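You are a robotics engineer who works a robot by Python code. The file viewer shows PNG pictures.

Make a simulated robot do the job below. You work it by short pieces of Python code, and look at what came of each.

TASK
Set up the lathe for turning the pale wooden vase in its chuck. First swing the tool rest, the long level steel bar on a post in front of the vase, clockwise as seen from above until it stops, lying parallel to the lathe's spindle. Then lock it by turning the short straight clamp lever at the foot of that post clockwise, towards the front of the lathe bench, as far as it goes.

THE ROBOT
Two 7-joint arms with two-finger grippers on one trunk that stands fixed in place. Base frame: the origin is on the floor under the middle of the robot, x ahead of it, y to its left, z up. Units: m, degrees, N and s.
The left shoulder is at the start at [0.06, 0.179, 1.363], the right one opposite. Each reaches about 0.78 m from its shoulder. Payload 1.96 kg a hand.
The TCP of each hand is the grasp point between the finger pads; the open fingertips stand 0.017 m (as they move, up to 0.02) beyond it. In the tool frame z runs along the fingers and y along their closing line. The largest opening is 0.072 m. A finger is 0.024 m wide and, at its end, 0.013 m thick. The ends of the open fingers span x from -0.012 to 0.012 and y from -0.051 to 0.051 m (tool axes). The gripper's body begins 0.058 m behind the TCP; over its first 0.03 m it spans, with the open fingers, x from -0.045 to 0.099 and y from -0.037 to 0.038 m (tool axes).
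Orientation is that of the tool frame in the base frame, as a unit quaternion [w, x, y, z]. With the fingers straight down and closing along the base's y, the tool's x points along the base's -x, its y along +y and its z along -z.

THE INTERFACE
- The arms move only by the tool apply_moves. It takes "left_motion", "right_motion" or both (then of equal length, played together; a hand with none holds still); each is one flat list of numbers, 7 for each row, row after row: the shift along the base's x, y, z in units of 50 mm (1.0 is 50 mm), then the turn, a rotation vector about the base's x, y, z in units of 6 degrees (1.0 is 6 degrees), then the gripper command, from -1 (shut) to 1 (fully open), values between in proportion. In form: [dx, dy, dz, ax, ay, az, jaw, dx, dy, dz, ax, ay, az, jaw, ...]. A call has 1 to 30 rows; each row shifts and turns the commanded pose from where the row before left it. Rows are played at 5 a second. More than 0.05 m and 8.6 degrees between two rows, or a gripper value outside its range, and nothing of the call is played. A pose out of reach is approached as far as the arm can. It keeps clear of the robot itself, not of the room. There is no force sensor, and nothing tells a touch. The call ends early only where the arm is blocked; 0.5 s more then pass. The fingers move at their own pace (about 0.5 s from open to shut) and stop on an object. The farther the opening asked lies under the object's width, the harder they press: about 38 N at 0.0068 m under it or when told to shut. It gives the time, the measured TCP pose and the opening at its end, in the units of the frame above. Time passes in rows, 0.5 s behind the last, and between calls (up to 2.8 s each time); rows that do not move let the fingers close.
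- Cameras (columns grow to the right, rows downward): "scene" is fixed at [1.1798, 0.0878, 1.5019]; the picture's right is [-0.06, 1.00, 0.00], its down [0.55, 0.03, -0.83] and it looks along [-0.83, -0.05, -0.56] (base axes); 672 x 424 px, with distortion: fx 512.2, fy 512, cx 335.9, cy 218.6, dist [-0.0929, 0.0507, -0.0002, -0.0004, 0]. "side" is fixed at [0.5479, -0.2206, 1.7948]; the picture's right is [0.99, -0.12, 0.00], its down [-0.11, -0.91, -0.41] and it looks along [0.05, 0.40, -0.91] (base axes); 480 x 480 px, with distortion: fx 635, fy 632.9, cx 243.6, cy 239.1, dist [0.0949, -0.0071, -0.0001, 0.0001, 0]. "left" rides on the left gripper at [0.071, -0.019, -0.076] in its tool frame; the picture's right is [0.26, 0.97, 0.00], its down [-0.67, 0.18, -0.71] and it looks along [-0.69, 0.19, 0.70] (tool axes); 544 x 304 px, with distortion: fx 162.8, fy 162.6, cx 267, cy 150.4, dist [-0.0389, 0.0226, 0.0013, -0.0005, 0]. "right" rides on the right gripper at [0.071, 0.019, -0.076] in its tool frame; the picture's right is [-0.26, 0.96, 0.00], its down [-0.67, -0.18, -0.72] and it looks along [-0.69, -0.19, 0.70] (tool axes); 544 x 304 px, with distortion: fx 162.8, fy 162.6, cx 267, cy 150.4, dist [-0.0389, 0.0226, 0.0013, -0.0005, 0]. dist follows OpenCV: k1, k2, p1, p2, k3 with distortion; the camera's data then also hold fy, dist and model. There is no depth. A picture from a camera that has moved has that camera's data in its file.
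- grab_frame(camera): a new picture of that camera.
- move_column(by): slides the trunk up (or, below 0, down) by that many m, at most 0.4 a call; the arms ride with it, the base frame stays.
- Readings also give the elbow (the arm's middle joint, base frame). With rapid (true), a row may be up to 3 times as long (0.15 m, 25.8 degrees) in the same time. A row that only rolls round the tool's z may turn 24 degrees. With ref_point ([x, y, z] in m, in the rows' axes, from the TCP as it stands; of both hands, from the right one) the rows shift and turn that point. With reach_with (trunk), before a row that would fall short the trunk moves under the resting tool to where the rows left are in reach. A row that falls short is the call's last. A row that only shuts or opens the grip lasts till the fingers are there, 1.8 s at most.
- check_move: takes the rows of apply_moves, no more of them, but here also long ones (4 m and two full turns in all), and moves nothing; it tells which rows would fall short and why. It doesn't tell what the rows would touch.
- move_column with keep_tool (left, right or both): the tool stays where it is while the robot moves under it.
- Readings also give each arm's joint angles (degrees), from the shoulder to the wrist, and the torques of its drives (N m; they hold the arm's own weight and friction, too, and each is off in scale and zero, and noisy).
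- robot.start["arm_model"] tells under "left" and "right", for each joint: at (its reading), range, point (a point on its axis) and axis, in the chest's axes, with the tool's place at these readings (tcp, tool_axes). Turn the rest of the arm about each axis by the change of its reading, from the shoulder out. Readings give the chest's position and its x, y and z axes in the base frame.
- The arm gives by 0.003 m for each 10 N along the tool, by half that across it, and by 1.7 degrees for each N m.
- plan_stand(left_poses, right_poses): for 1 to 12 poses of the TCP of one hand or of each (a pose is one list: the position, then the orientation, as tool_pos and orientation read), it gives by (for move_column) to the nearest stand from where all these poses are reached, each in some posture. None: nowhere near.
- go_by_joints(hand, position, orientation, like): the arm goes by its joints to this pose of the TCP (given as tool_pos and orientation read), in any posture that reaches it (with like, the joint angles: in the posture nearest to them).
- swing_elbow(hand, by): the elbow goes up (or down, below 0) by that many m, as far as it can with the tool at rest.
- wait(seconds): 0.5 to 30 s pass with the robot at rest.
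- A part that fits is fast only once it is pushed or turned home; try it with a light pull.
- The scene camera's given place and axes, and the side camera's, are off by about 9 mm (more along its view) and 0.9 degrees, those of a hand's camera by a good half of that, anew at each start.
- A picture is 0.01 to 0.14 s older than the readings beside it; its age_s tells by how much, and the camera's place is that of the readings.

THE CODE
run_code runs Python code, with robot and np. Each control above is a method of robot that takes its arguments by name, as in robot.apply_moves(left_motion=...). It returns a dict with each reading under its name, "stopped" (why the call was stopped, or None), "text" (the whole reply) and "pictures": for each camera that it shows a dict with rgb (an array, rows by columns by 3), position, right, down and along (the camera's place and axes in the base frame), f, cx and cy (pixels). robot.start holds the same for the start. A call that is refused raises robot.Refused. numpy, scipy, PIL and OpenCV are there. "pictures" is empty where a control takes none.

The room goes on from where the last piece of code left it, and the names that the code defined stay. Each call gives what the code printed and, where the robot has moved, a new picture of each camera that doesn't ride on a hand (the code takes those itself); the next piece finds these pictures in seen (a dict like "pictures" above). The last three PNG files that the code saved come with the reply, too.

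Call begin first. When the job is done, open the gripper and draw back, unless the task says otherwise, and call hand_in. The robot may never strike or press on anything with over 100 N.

Request:
begin()

```text
The code runs in /workdir/runs/start0.
time: 0.0
left_tool_pos: [0.5011, 0.2447, 1.228]
left_orientation: [0.0, 0.0, 1.0, 0.0]
left_grip_width: 0.072
left_joint angles: [11.1, 31.6, 3.2, 94.9, -2.1, 53.5, -7.2]
left_joint torques: [0.57, -12.69, 0.21, -4.95, 0.05, 0.0, 0.0]
left_elbow: [0.228, 0.2088, 1.5753]
right_tool_pos: [0.4054, -0.1772, 1.2637]
right_orientation: [-0.002, 0.0, 1.0, 0.0]
right_grip_width: 0.072
right_joint angles: [7.8, 9.4, 8.5, 119.8, -1.8, 50.9, 1.7]
right_joint torques: [-0.09, -9.14, 0.3, -7.17, 0.09, 0.04, 0.0]
right_elbow: [0.1379, -0.1848, 1.6233]
trunk travel left (down, up): [-0.908, 0.082]
chest position: [0.0025, 0.0003, 1.3628]
chest axes: [[1.0, -0.0002, -0.0019], [0.0002, 1.0, -0.0002], [0.0019, 0.0002, 1.0]]
at 0 s; pictures: scene, side
```

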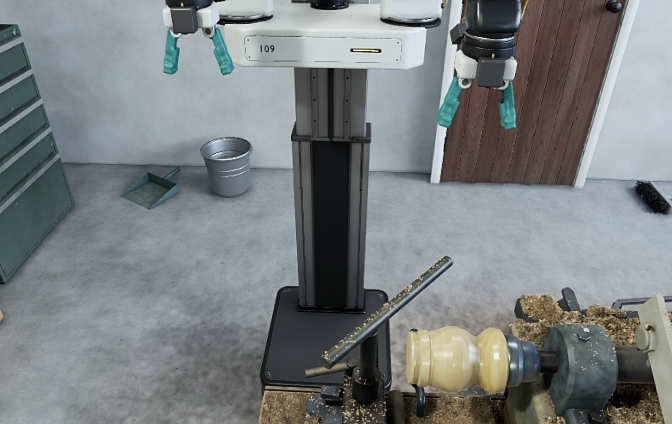

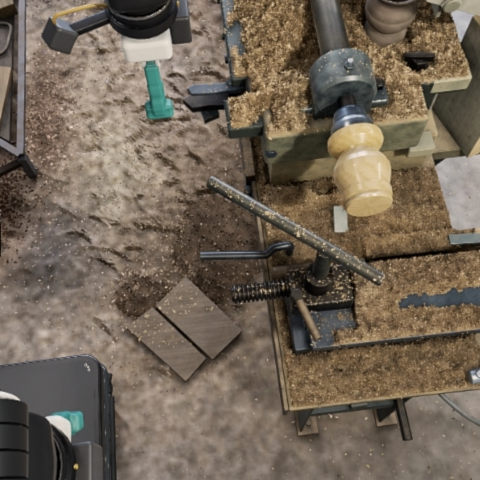

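```python
from PIL import Image
import cv2, json
print(robot.start.keys())
P=robot.start['pictures']
for k,p in P.items():
    print(k,{a:b for a,b in p.items() if a!='rgb'})
def up(rgb,box,s,name):
    im=Image.fromarray(rgb).crop(box); im=im.resize((im.width*s,im.height*s),Image.BICUBIC); im.save(name)
up(P['scene']['rgb'],(280,230,672,424),3,'a.png')
up(P['side']['rgb'],(180,100,480,400),4,'b.png')
l=robot.grab_frame(camera='left'); r=robot.grab_frame(camera='right')
print(l['text'])
im=np.vstack([l['pictures']['left']['rgb'],r['pictures']['right']['rgb']])
up(im,(0,0,544,608),2,'c.png')
print(robot.start['arm_model'])
```

```text
dict_keys(['stopped', 'text', 'time', 'left_tool_pos', 'left_orientation', 'left_grip_width', 'left_joint angles', 'left_joint torques', 'left_elbow', 'right_tool_pos', 'right_orientation', 'right_grip_width', 'right_joint angles', 'right_joint torques', 'right_elbow', 'trunk travel left (down, up)', 'chest position', 'chest axes', 'pictures', 'arm_model'])
scene {'position': array([1.1798, 0.0878, 1.5019]), 'right': array([-0.059 ,  0.9983,  0.    ]), 'down': array([ 0.5541,  0.0328, -0.8318]), 'along': array([-0.8303, -0.0491, -0.5551]), 'f': 512.2, 'cx': 335.9, 'cy': 218.6, 'fy': 512.0, 'dist': array([-0.0929,  0.0507, -0.0002, -0.0004,  0.    ]), 'model': 'radial', 'age_s': 0.044}
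right {'position': array([ 0.3339, -0.158 ,  1.3395]), 'right': array([ 0.2607,  0.9654, -0.0013]), 'down': array([ 0.675 , -0.1814,  0.7151]), 'along': array([ 0.6902, -0.1873, -0.699 ]), 'f': 162.8, 'cx': 267.0, 'cy': 150.4, 'fy': 162.6, 'dist': array([-0.0389,  0.0226,  0.0013, -0.0005,  0.    ]), 'model': 'radial', 'age_s': 0.025}
left {'position': array([0.4306, 0.2261, 1.3038]), 'right': array([-2.618e-01,  9.651e-01, -6.000e-04]), 'down': array([0.6746, 0.1835, 0.715 ]), 'along': array([ 0.6902,  0.1868, -0.6991]), 'f': 162.8, 'cx': 267.0, 'cy': 150.4, 'fy': 162.6, 'dist': array([-0.0389,  0.0226,  0.0013, -0.0005,  0.    ]), 'model': 'radial', 'age_s': 0.05}
side {'position': array([ 0.5479, -0.2206,  1.7948]), 'right': array([ 0.9929, -0.1191,  0.    ]), 'down': array([-0.1087, -0.9066, -0.4076]), 'along': array([ 0.0485,  0.4047, -0.9131]), 'f': 635.0, 'cx': 243.6, 'cy': 239.1, 'fy': 632.9, 'dist': array([ 0.0949, -0.0071, -0.0001,  0.0001,  0.    ]), 'model': 'radial', 'age_s': 0.023}
taken
{'left': {'at': [11.07, 31.56, 3.17, 94.93, -2.05, 53.49, -7.16], 'range': [[-129.0, 129.0], [-18.0, 155.0], [-147.0, 147.0], [2.0, 147.0], [-164.0, 164.0], [-115.0, 55.0], [-172.0, 172.0]], 'point': [[0.0576, 0.1783, -0.0995], [0.0574, 0.1783, 0.0005], [0.0989, 0.1864, 0.0696], [0.2249, 0.2092, 0.2128], [0.3252, 0.223, 0.1813], [0.4953, 0.2443, 0.0551], [0.4955, 0.2443, -0.0148]], 'axis': [[-0.0019, -0.0002, 1.0], [-0.192, 0.9814, -0.0002], [-0.5121, -0.1004, -0.8531], [-0.1455, 0.9889, -0.029], [-0.7994, -0.1003, 0.5924], [-0.1246, 0.9922, -0.0002], [-0.0032, -0.0002, 1.0]], 'slides': [False, False, False, False, False, False, False], 'tcp': [0.4959, 0.2444, -0.1328], 'tool_axes': [[-1.0, 0.0002, -0.0032], [0.0002, 1.0, 0.0002], [0.0032, 0.0002, -1.0]]}, 'right': {'at': [7.81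, 9.37, 8.45, 119.8, -1.8, 50.91, 1.67], 'range': [[-129.0, 129.0], [-18.0, 155.0], [-147.0, 147.0], [2.0, 147.0], [-164.0, 164.0], [-115.0, 55.0], [-172.0, 172.0]], 'point': [[0.0576, -0.1788, -0.0995], [0.0574, -0.1788, 0.0005], [0.0704, -0.1806, 0.0804], [0.1346, -0.1844, 0.2614], [0.2342, -0.1826, 0.2253], [0.3997, -0.1778, 0.0915], [0.3999, -0.1778, 0.0215]], 'axis': [[0.0019, 0.0002, -1.0], [0.1359, 0.9907, 0.0004], [0.1594, -0.0223, 0.987], [-0.0093, 0.9997, 0.0241], [0.7774, 0.0224, -0.6286], [-0.0291, 0.9996, -0.0004], [0.0026, -0.0003, -1.0]], 'slides': [False, False, False, False, False, False, False], 'tcp': [0.4002, -0.1779, -0.0965], 'tool_axes': [[-1.0, 0.0, -0.0026], [0.0, 1.0, -0.0003], [0.0026, -0.0003, -1.0]]}}
at 0 s; pictures: a.png, b.png, c.png
```

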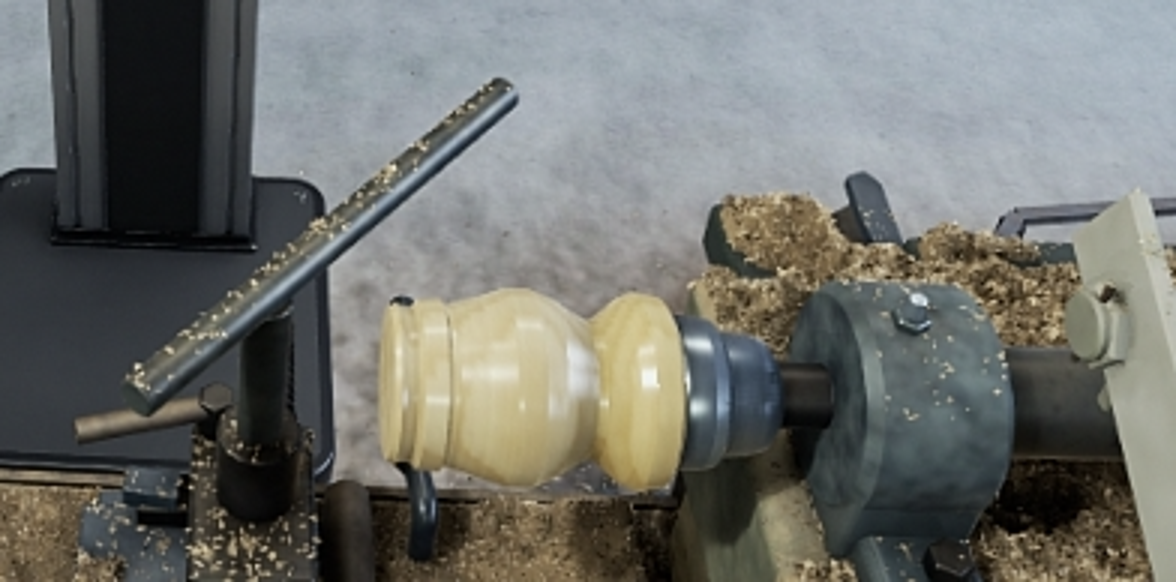

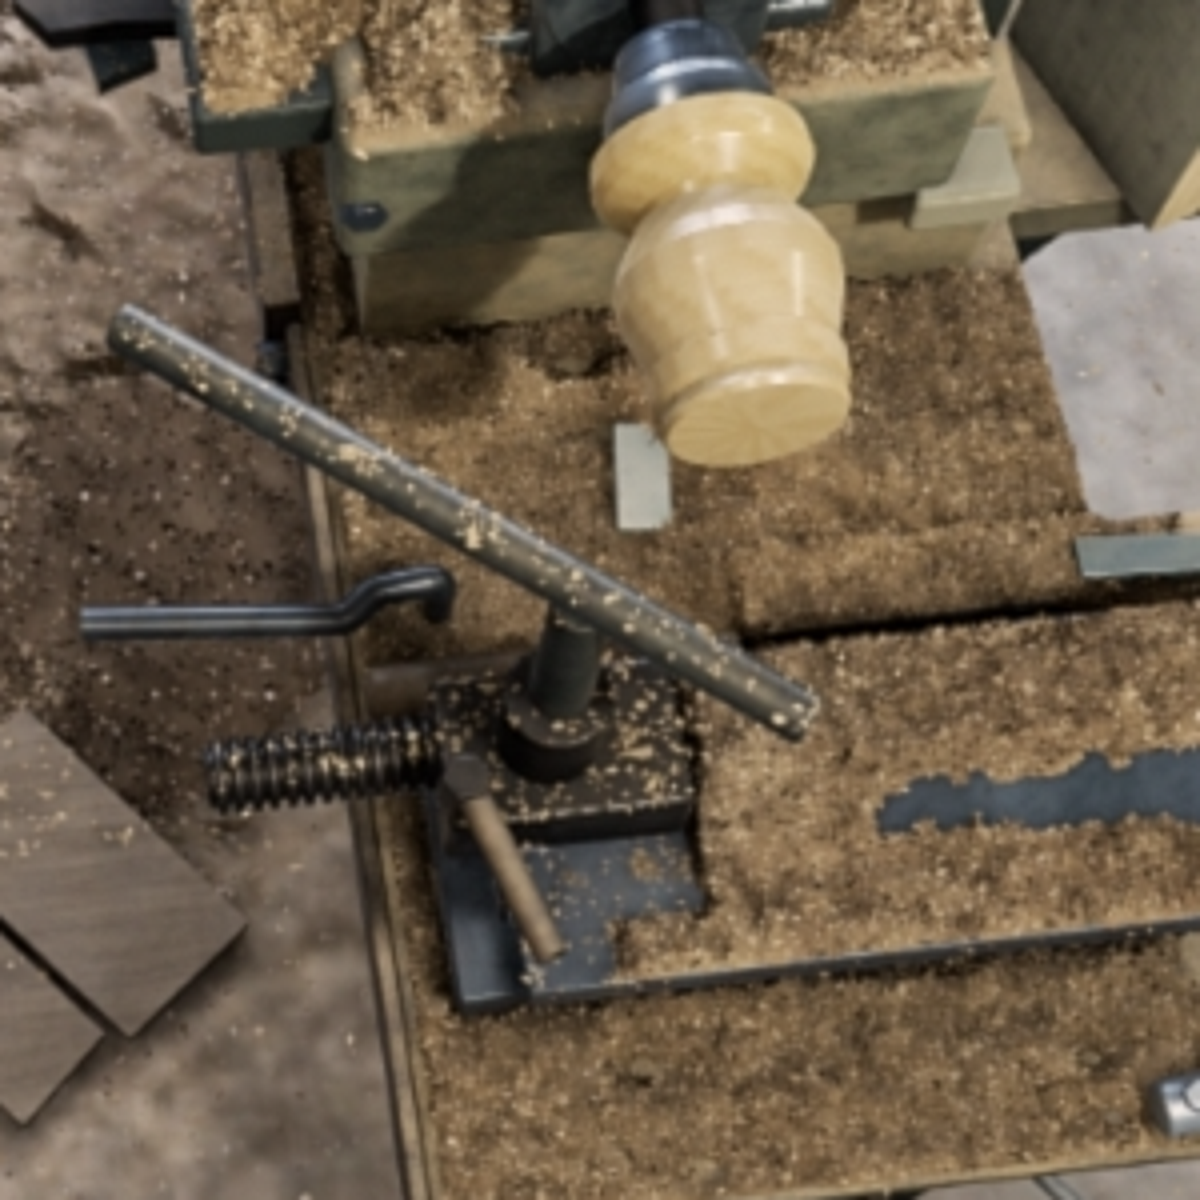

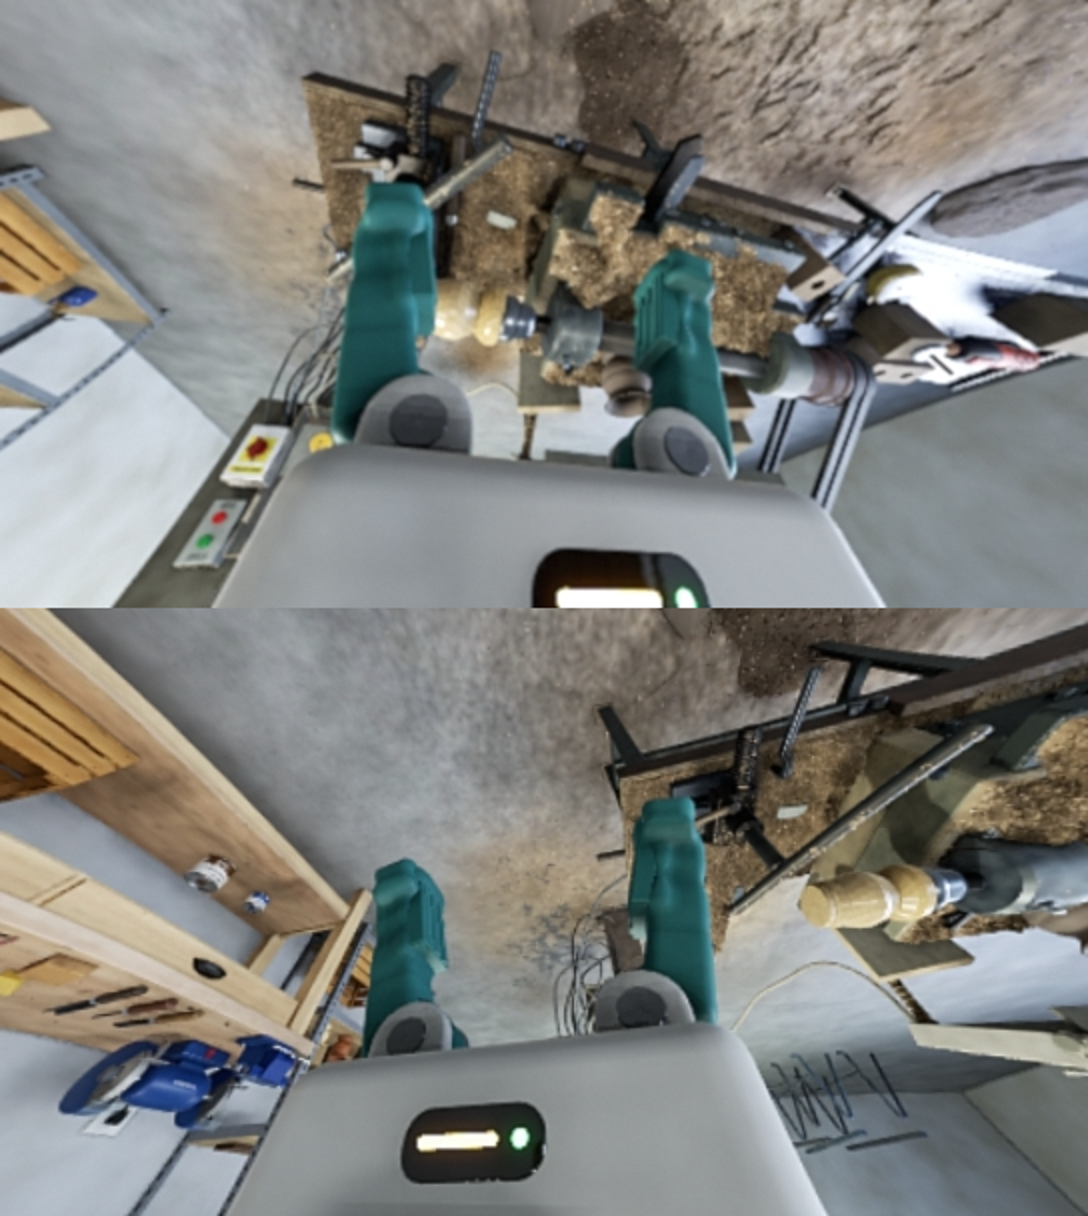

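```python
def ray(p,u,v):
    K=np.array([[p['f'],0,p['cx']],[0,p['fy'],p['cy']],[0,0,1]])
    x=cv2.undistortPoints(np.array([[[u,v]]],float),K,np.array(p['dist'],float))[0,0]
    d=x[0]*np.array(p['right'])+x[1]*np.array(p['down'])+np.array(p['along'])
    return np.array(p['position']),d/np.linalg.norm(d)
def tri(rs):
    A=np.zeros((3,3));b=np.zeros(3)
    for o,d in rs:
        M=np.eye(3)-np.outer(d,d);A+=M;b+=M@o
    X=np.linalg.solve(A,b)
    return X,[round(float(np.linalg.norm(np.cross(X-o,d))),4) for o,d in rs]
def proj(p,X):
    X=np.atleast_2d(np.array(X,float))-p['position']
    c=np.c_[X@p['right'],X@p['down'],X@p['along']]
    K=np.array([[p['f'],0,p['cx']],[0,p['fy'],p['cy']],[0,0,1]])
    return cv2.projectPoints(c,np.zeros(3),np.zeros(3),K,np.array(p['dist'],float))[0][:,0]
def onz(p,u,v,z):
    o,d=ray(p,u,v);return o+d*(z-o[2])/d[2]
def un(u,v,ox,oy,s): return (u+.5)/s+ox-.5,(v+.5)/s+oy-.5
pts={'barA':((507,88),(122,325)),'barB':((138,397),(808,718)),'hex':((215,395),(465,772)),'tip':((78,430),(550,953)),'collar':((260,435),(555,712)),'vase':((392,380),(757,425)),'chuck':((780,395),(675,30))}
np.set_printoptions(precision=4,suppress=True)
for k,(a,b) in pts.items():
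    print(k,*tri([ray(P['scene'],*un(*a,280,230,3)),ray(P['side'],*un(*b,180,100,4))]))
```

```text
barA [0.553  0.2228 1.0136] [0.0022, 0.0022]
barB [0.7618 0.0495 1.0105] [0.0012, 0.0012]
hex [0.6623 0.0805 0.8986] [0.0, 0.0]
tip [0.6827 0.0121 0.8908] [0.0014, 0.0014]
collar [0.6968 0.0998 0.9092] [0.0035, 0.0035]
vase [0.7622 0.1505 1.0271] [0.0019, 0.0019]
chuck [0.7637 0.3071 1.0297] [0.0011, 0.0011]
at 0 s; pictures: none, as the robot has not moved
```

```python
from scipy.spatial.transform import Rotation as Rot, Slerp
S=dict(robot.start)
def q2R(q): return Rot.from_quat([q[1],q[2],q[3],q[0]])
def R2q(R):
    q=R.as_quat(); return [float(q[3]),float(q[0]),float(q[1]),float(q[2])]
def pose(h): return np.array(S[h+'_tool_pos']),q2R(S[h+'_orientation'])
def Rz(a): return Rot.from_euler('z',a,degrees=True)
def Ry(a): return Rot.from_euler('y',a,degrees=True)
def Rx(a): return Rot.from_euler('x',a,degrees=True)
DOWN=q2R([0,0,1,0])
def ori(tilt,az,yaw):
    # yaw about vertical from default, then lean the fingers by tilt toward azimuth az
    ax=np.array([np.sin(np.radians(az)),-np.cos(np.radians(az)),0])
    return Rot.from_rotvec(ax*np.radians(tilt))*Rz(yaw)*DOWN
CMD={h:pose(h) for h in('left','right')}
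JAW={'left':1.,'right':1.}
def mkrows(p0,R0,wps,jaw,step=0.025,astep=6):
    rows=[]
    for p1,R1 in wps:
        p1=np.array(p1,float); dv=(R1*R0.inv()).as_rotvec(degrees=True); dp=p1-p0
        n=int(max(1,np.ceil(np.linalg.norm(dp)/step-1e-6),np.ceil(np.linalg.norm(dv)/astep-1e-6)))
        rows+= [list(dp/n/0.05)+list(dv/n/6)+[jaw]]*n
        p0,R0=p1,R1
    return rows
def upd(r):
    for k,v in r.items():
        if k not in('pictures','text'): S[k]=v
def show(h):
    p,R=pose(h); pc,Rc=CMD[h]
    print(h,'pos',p,'err mm',np.round((p-pc)*1000,1),'rot err',np.round((R*Rc.inv()).as_rotvec(degrees=True),2),'w',S[h+'_grip_width'])
    print('   q',S[h+'_joint angles'],'tau',S[h+'_joint torques'],'chest z',S['chest position'][2],'stopped',S['stopped'])
def flat(rows): return [float(x) for r in rows for x in r]
def check(h,wps,step=0.04,astep=8):
    rows=mkrows(*pose(h),wps,JAW[h],step,astep)
    print(robot.check_move(**{h+'_motion':flat(rows)})['text'])
def go(h,wps,jaw=None,step=0.025,astep=6,frm=None,quiet=False):
    if jaw is not None: JAW[h]=jaw
    rows=mkrows(*(frm or CMD[h]),wps,JAW[h],step,astep)
    for i in range(0,len(rows),30):
        r=robot.apply_moves(**{h+'_motion':flat(rows[i:i+30])}); upd(r)
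        if r['stopped']: print(r['text']); CMD[h]=pose(h); return r
    CMD[h]=(np.array(wps[-1][0],float),wps[-1][1])
    if not quiet: show(h)
    return r
def pl(p,R): return [float(x) for x in p]+R2q(R)
Lp=[pl([0.55,0.19,1.015],ori(40,0,0)),pl([0.68,0.25,1.015],ori(40,0,0))]
Rp=[pl([0.678,0.028,0.893],ori(35,17,107)),pl([0.605,0.08,0.893],ori(20,0,0))]
print(robot.plan_stand(left_poses=Lp)['text'])
print(robot.plan_stand(right_poses=Rp)['text'])
print(robot.plan_stand(left_poses=Rp)['text'])
print(robot.plan_stand(left_poses=Lp,right_poses=Rp)['text'])
print(ori(35,17,107).as_matrix())
```

```text
by: -0.2
by: -0.3
by: -0.3
by: -0.3
[[ 0.2924 -0.7834  0.5485]
 [-0.9563 -0.2395  0.1677]
 [-0.     -0.5736 -0.8192]]
at 0 s; pictures: scene, side
```

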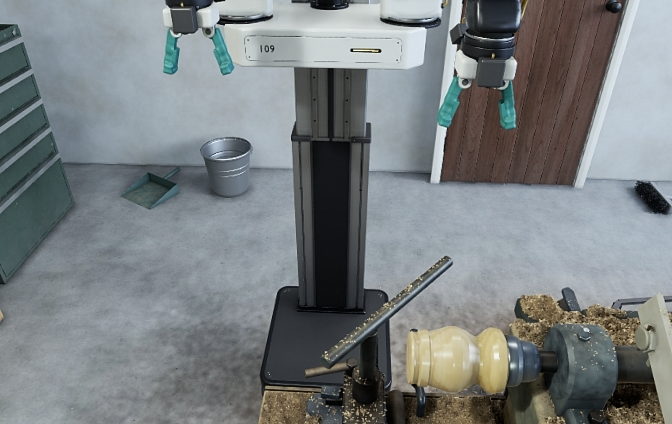

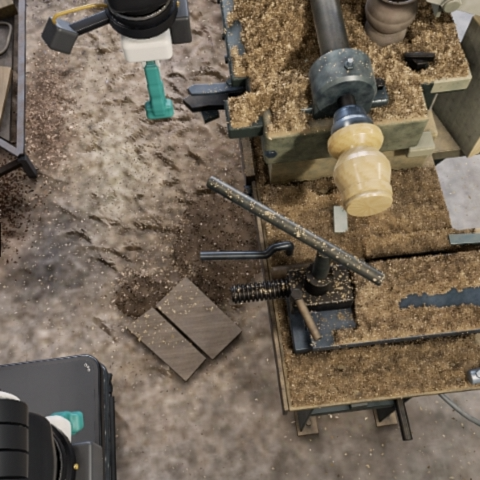

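```python
go('left',[([0.52,0.245,1.40],ori(45,0,0))])
go('right',[([0.50,-0.177,1.40],ori(45,0,0))])
r=robot.move_column(by=-0.27);upd(r);print(r['text'])
CMD={h:pose(h) for h in('left','right')}
def cam(c):
    r=robot.grab_frame(camera=c); return r['pictures'][c]
L1=cam('left');R1=cam('right')
up(np.vstack([L1['rgb'],R1['rgb']]),(0,0,544,608),2,'c.png')
```

```text
left pos [0.518  0.2474 1.3992] err mm [-2.   2.4 -0.8] rot err [-0.11  0.08 -0.04] w 0.072
   q [19.0, -0.6, 7.1, 115.5, 22.8, 22.4, -29.5] tau [0.13, -7.74, -0.08, -6.34, 0.27, -0.73, -0.05] chest z 1.3627 stopped None
right pos [ 0.499  -0.177   1.4002] err mm [-1.   0.   0.2] rot err [ 0.   -0.18  0.  ] w 0.072
   q [7.9, -6.4, 7.8, 121.4, 1.6, 19.7, -0.9] tau [-0.27, -7.85, -0.41, -8.83, 0.18, -1.08, -0.04] chest z 1.3627 stopped None
time: 8.2
left_tool_pos: [0.5186, 0.2462, 1.1304]
left_orientation: [0.382, -0.001, 0.924, -0.001]
left_grip_width: 0.072
left_joint angles: [20.4, -0.4, 8.6, 115.4, 22.7, 22.4, -29.4]
left_joint torques: [-0.13, -7.88, -0.16, -6.51, 0.21, -0.75, -0.02]
left_elbow: [0.0914, 0.1854, 1.3639]
right_tool_pos: [0.4989, -0.1766, 1.131]
right_orientation: [0.384, 0.0, 0.923, 0.0]
right_grip_width: 0.072
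right_joint angles: [8.4, -6.2, 8.4, 121.3, 1.7, 19.6, -1.0]
right_joint torques: [0.0, -7.21, -0.07, -8.82, 0.12, -1.15, 0.02]
right_elbow: [0.0645, -0.1751, 1.3669]
trunk travel left (down, up): [-0.638, 0.352]
chest position: [0.0016, 0.0014, 1.0936]
chest axes: [[1.0, 0.0, -0.0013], [0.0, 1.0, -0.0002], [0.0013, 0.0002, 1.0]]
at 8 s; pictures: scene, side, c.png
```

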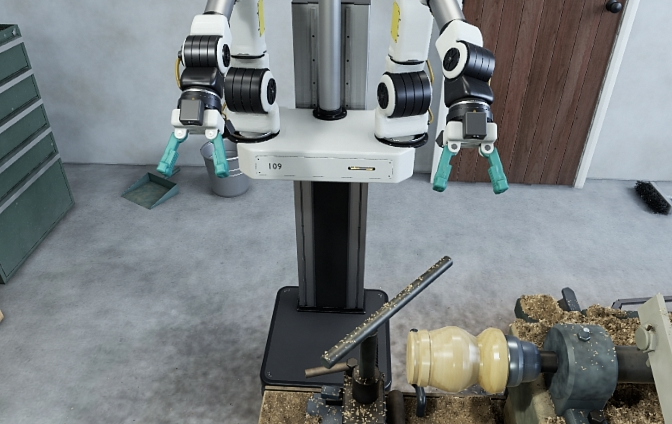

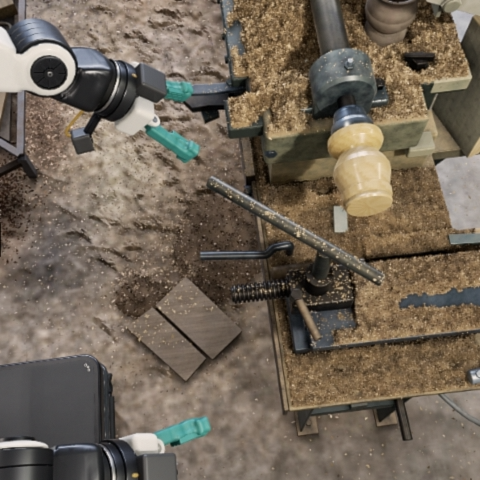

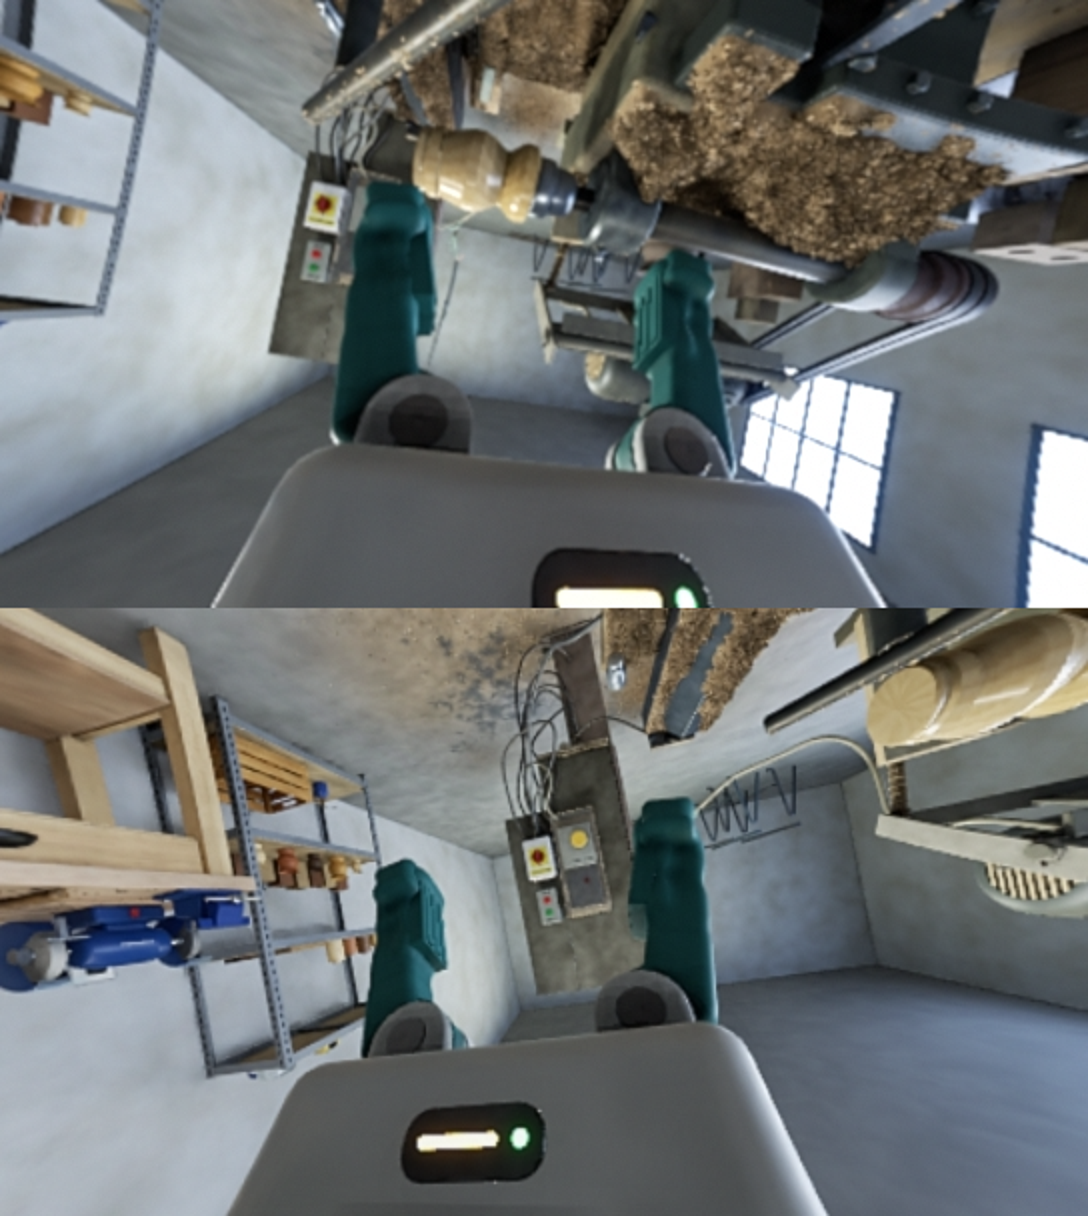

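```python
wp=[([0.57,-0.05,1.0],ori(15,20,60))]
check('right',wp)
go('right',wp)
R2=cam('right')
up(R2['rgb'],(0,0,544,304),3,'c.png')
```

```text
every row is in reach
right pos [ 0.5702 -0.0487  1.0014] err mm [0.2 1.3 1.4] rot err [ 0.24 -0.04  0.03] w 0.072
   q [-3.3, 35.1, 14.5, 83.1, -8.9, 47.7, -40.6] tau [-0.61, -13.52, 1.54, -8.13, 0.06, -0.29, 0.04] chest z 1.0946 stopped None
at 12 s; pictures: scene, side, c.png
```

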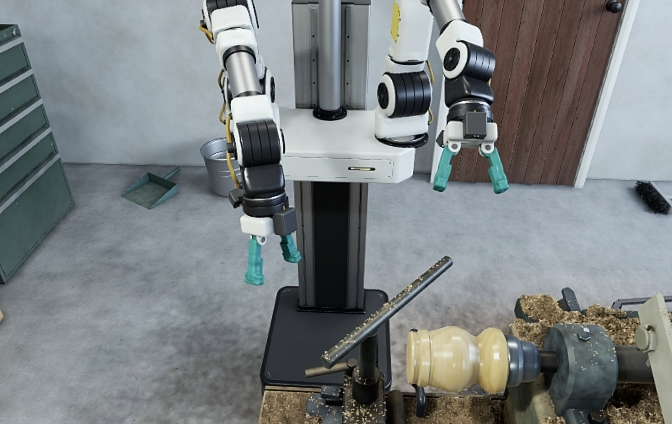

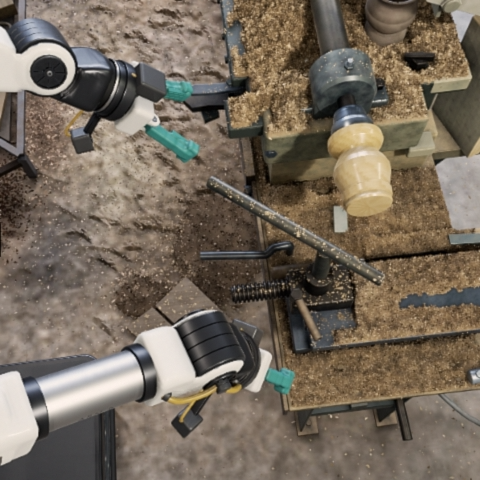

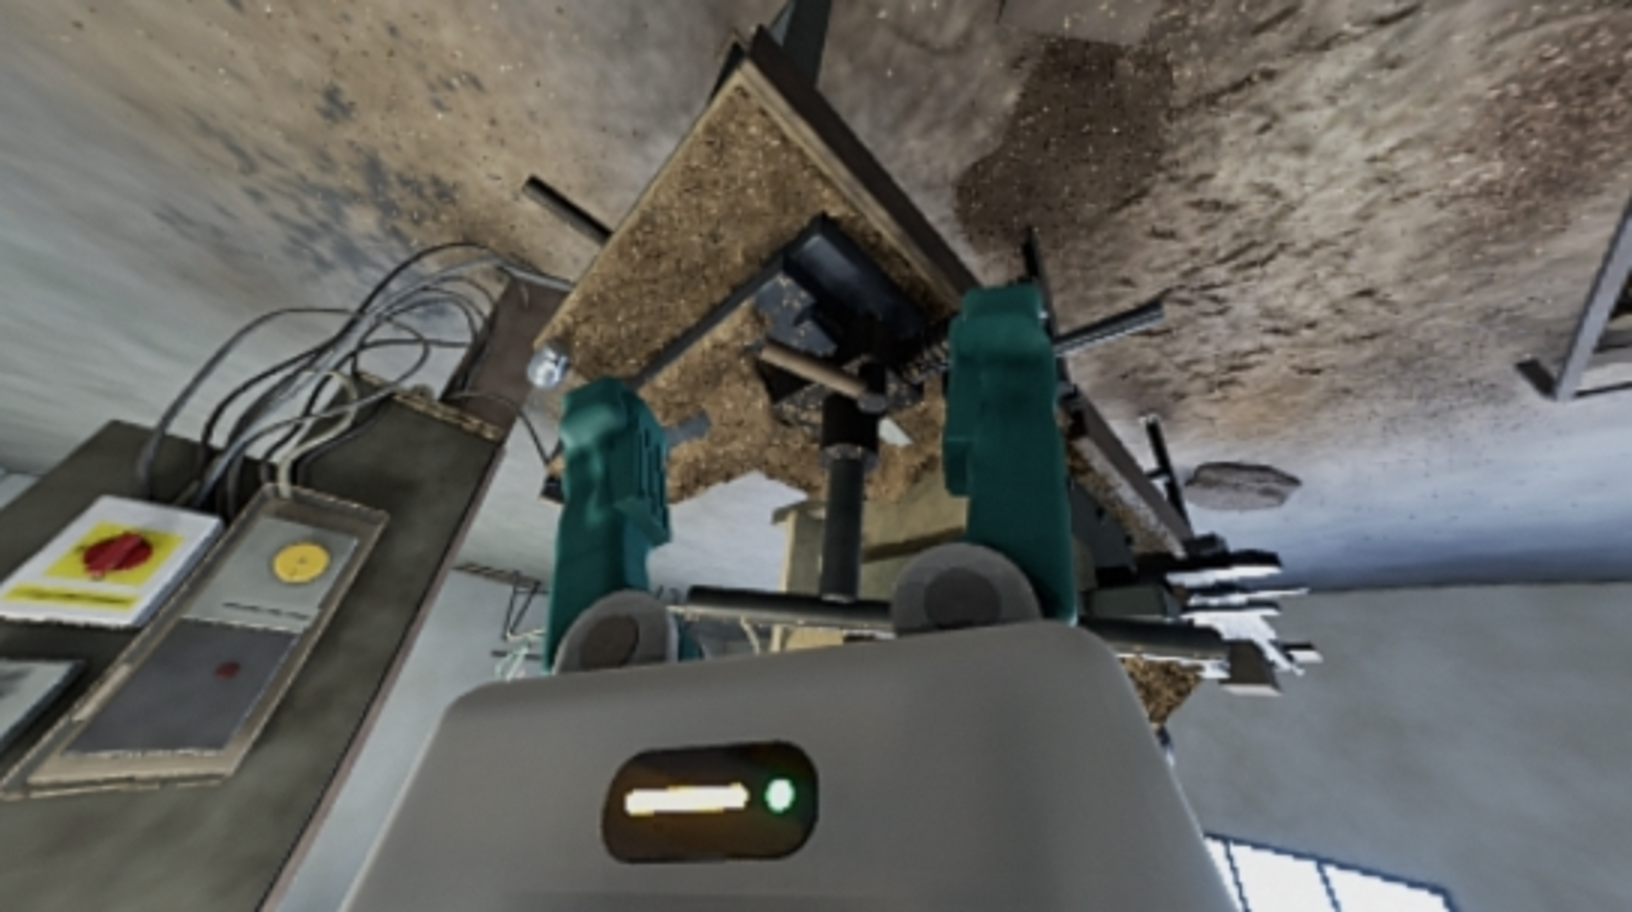

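```python
for k,X in {'hex':[0.6623,0.0805,0.8986],'tip':[0.6827,0.0121,0.8908],'barA':[0.553,0.2228,1.0136],'barB':[0.7618,0.0495,1.0105],'collar':[0.6968,0.0998,0.9092]}.items():
    print(k,(proj(R2,X)[0]+.5)*3)
wp=[([0.615,-0.005,0.935],ori(20,20,62))]
check('right',wp)
go('right',wp)
R3=cam('right')
up(R3['rgb'],(180,60,380,230),6,'a.png')
up(R2['rgb'],(180,60,380,230),6,'b.png')
```

```text
hex [869.619  440.4733]
tip [762.084  386.5727]
barA [1212.8353  690.1645]
barB [693.5971 634.3711]
collar [846.5922 483.7207]
every row is in reach
right pos [ 0.6154 -0.0056  0.9364] err mm [ 0.4 -0.6  1.4] rot err [-0.34 -0.01 -0.23] w 0.072
   q [-9.7, 50.1, 12.2, 71.0, -12.9, 40.0, -37.5] tau [0.16, -16.02, 1.47, -7.73, 0.03, -0.61, 0.01] chest z 1.0946 stopped None
at 13 s; pictures: scene, side, a.png, b.png
```

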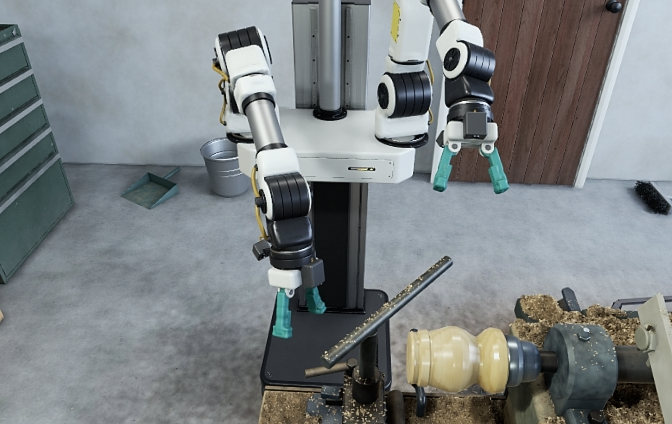

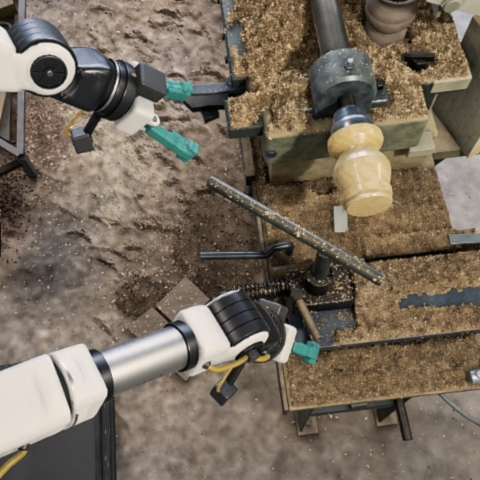

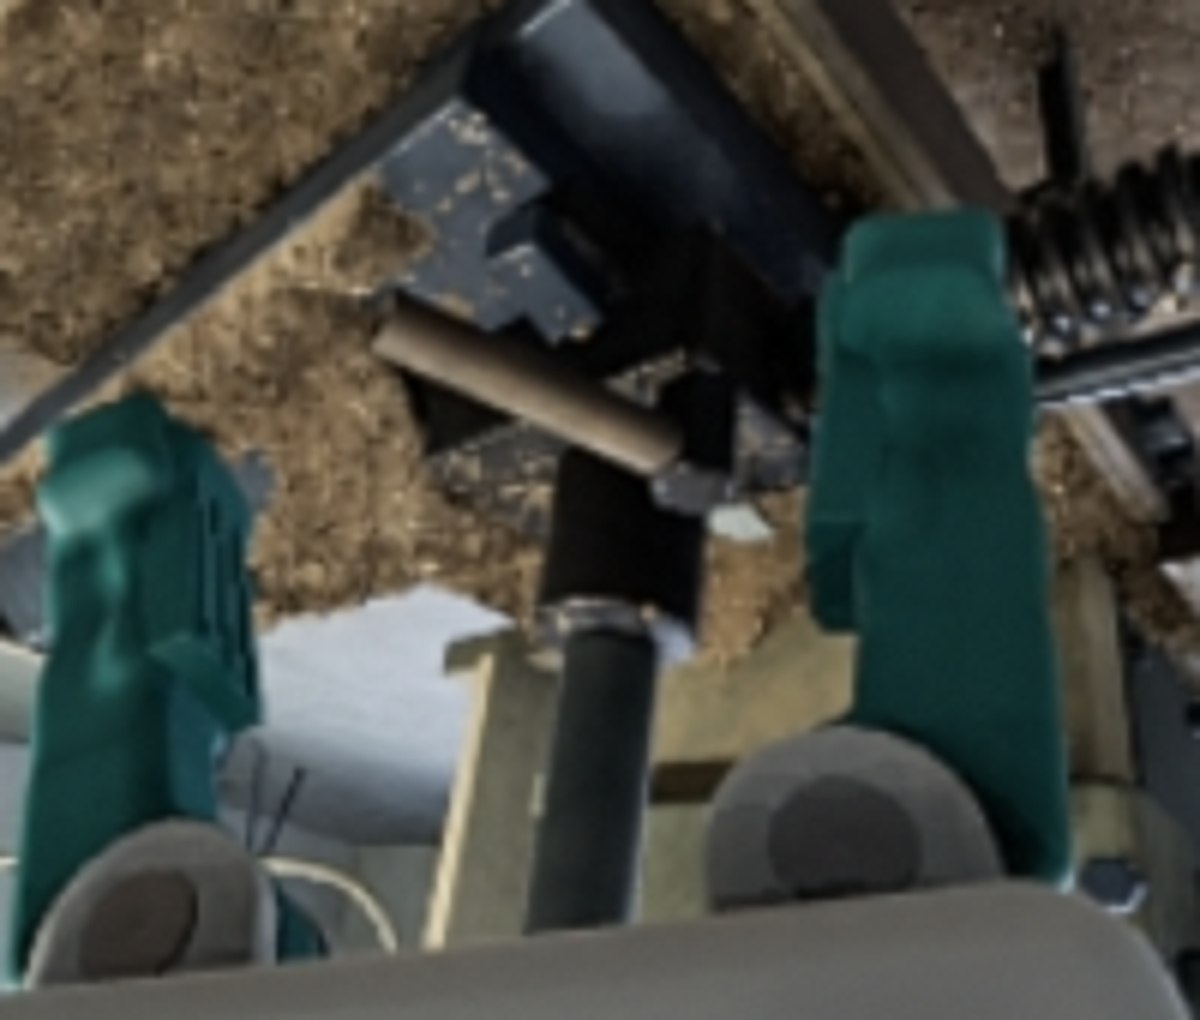

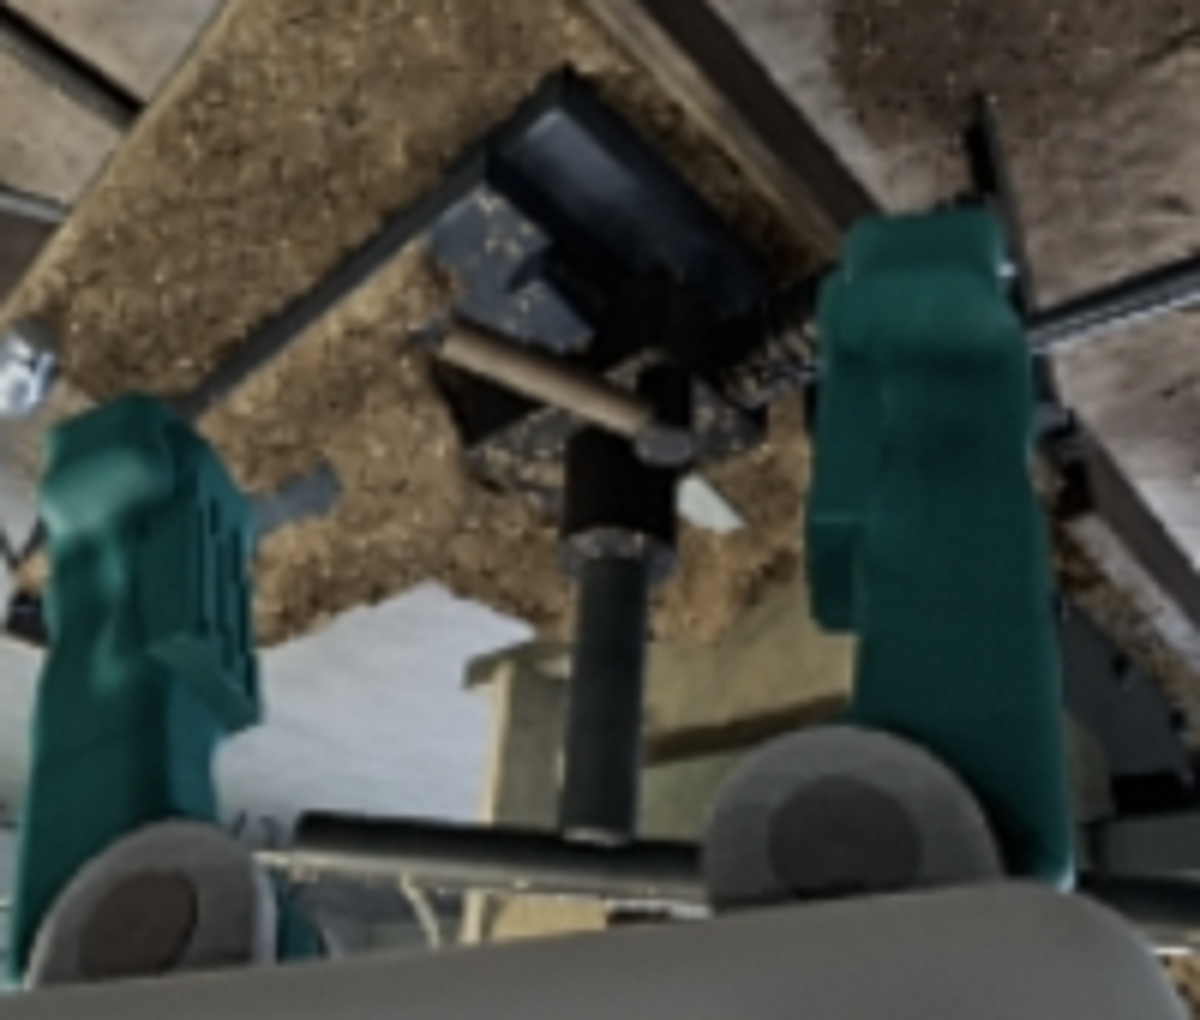

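```python
def hold(h,jaw,n=3):
    JAW[h]=jaw
    r=robot.apply_moves(**{h+'_motion':[0,0,0,0,0,0,jaw]*n});upd(r);show(h)
hold('right',-1)
CAL=[]
def snap(h):
    d={'pose':pose(h),'scene':cam('scene'),'side':cam('side'),'hand':cam(h),'h':h};CAL.append(d);return d
def tipof(d): return d['pose'][0]+d['pose'][1].apply([0,0,0.018])
def tile(p,X,half=25,s=8):
    u,v=proj(p,X)[0];u0,v0=int(round(u))-half,int(round(v))-half
    im=np.array(Image.fromarray(p['rgb']).crop((u0,v0,u0+2*half,v0+2*half)).resize((2*half*s,)*2,Image.BICUBIC))
    cv2.circle(im,(int((u-u0+.5)*s),int((v-v0+.5)*s)),3,(255,0,0),-1)
    return im,(u0,v0)
go('right',[([0.63,-0.03,0.93],ori(45,0,0))]);snap('right')
go('right',[([0.69,-0.06,0.96],ori(50,0,0))]);snap('right')
go('right',[([0.60,0.03,1.03],ori(45,0,0))]);snap('right')
rows=[]
for c in('scene','side'):
    ts=[tile(d[c],tipof(d)) for d in CAL];print([t[1] for t in ts]);rows.append(np.hstack([t[0] for t in ts]))
Image.fromarray(np.vstack(rows)).save('a.png')
up(np.vstack([d['hand']['rgb'] for d in CAL]),(0,0,544,912),2,'b.png')
```

```text
right pos [ 0.6157 -0.006   0.9364] err mm [ 0.7 -1.   1.4] rot err [-0.14  0.1  -0.19] w 0.0001
   q [-9.4, 50.2, 12.4, 70.8, -12.7, 40.1, -37.8] tau [-0.24, -15.7, 1.78, -7.97, 0.07, -0.51, -0.01] chest z 1.0946 stopped None
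right pos [ 0.6296 -0.0314  0.9306] err mm [-0.4 -1.4  0.6] rot err [-0.11  0.08 -0.04] w 0.0001
   q [-39.1, 47.9, -27.1, 90.8, 6.0, 3.2, 22.0] tau [-0.46, -14.22, -4.15, -6.67, 0.06, -1.02, -0.02] chest z 1.0946 stopped None
right pos [ 0.6907 -0.0616  0.9606] err mm [ 0.7 -1.6  0.6] rot err [-0.06  0.2  -0.15] w 0.0001
   q [-27.9, 51.4, -21.8, 77.7, 3.8, 5.2, 18.0] tau [-0.36, -15.92, -3.38, -7.58, 0.12, -1.22, 0.05] chest z 1.0946 stopped None
right pos [0.5996 0.0295 1.0327] err mm [-0.4 -0.5  2.7] rot err [-0.36 -0.28 -0.03] w 0.0001
   q [-56.5, 38.0, -39.7, 90.8, 2.9, 17.5, 29.4] tau [0.01, -13.04, -4.42, -8.18, 0.0, -0.86, -0.01] chest z 1.0946 stopped None
[(254, 314), (224, 331), (294, 252)]
[(270, 341), (322, 353), (245, 278)]
at 21 s; pictures: scene, side, a.png, b.png
```

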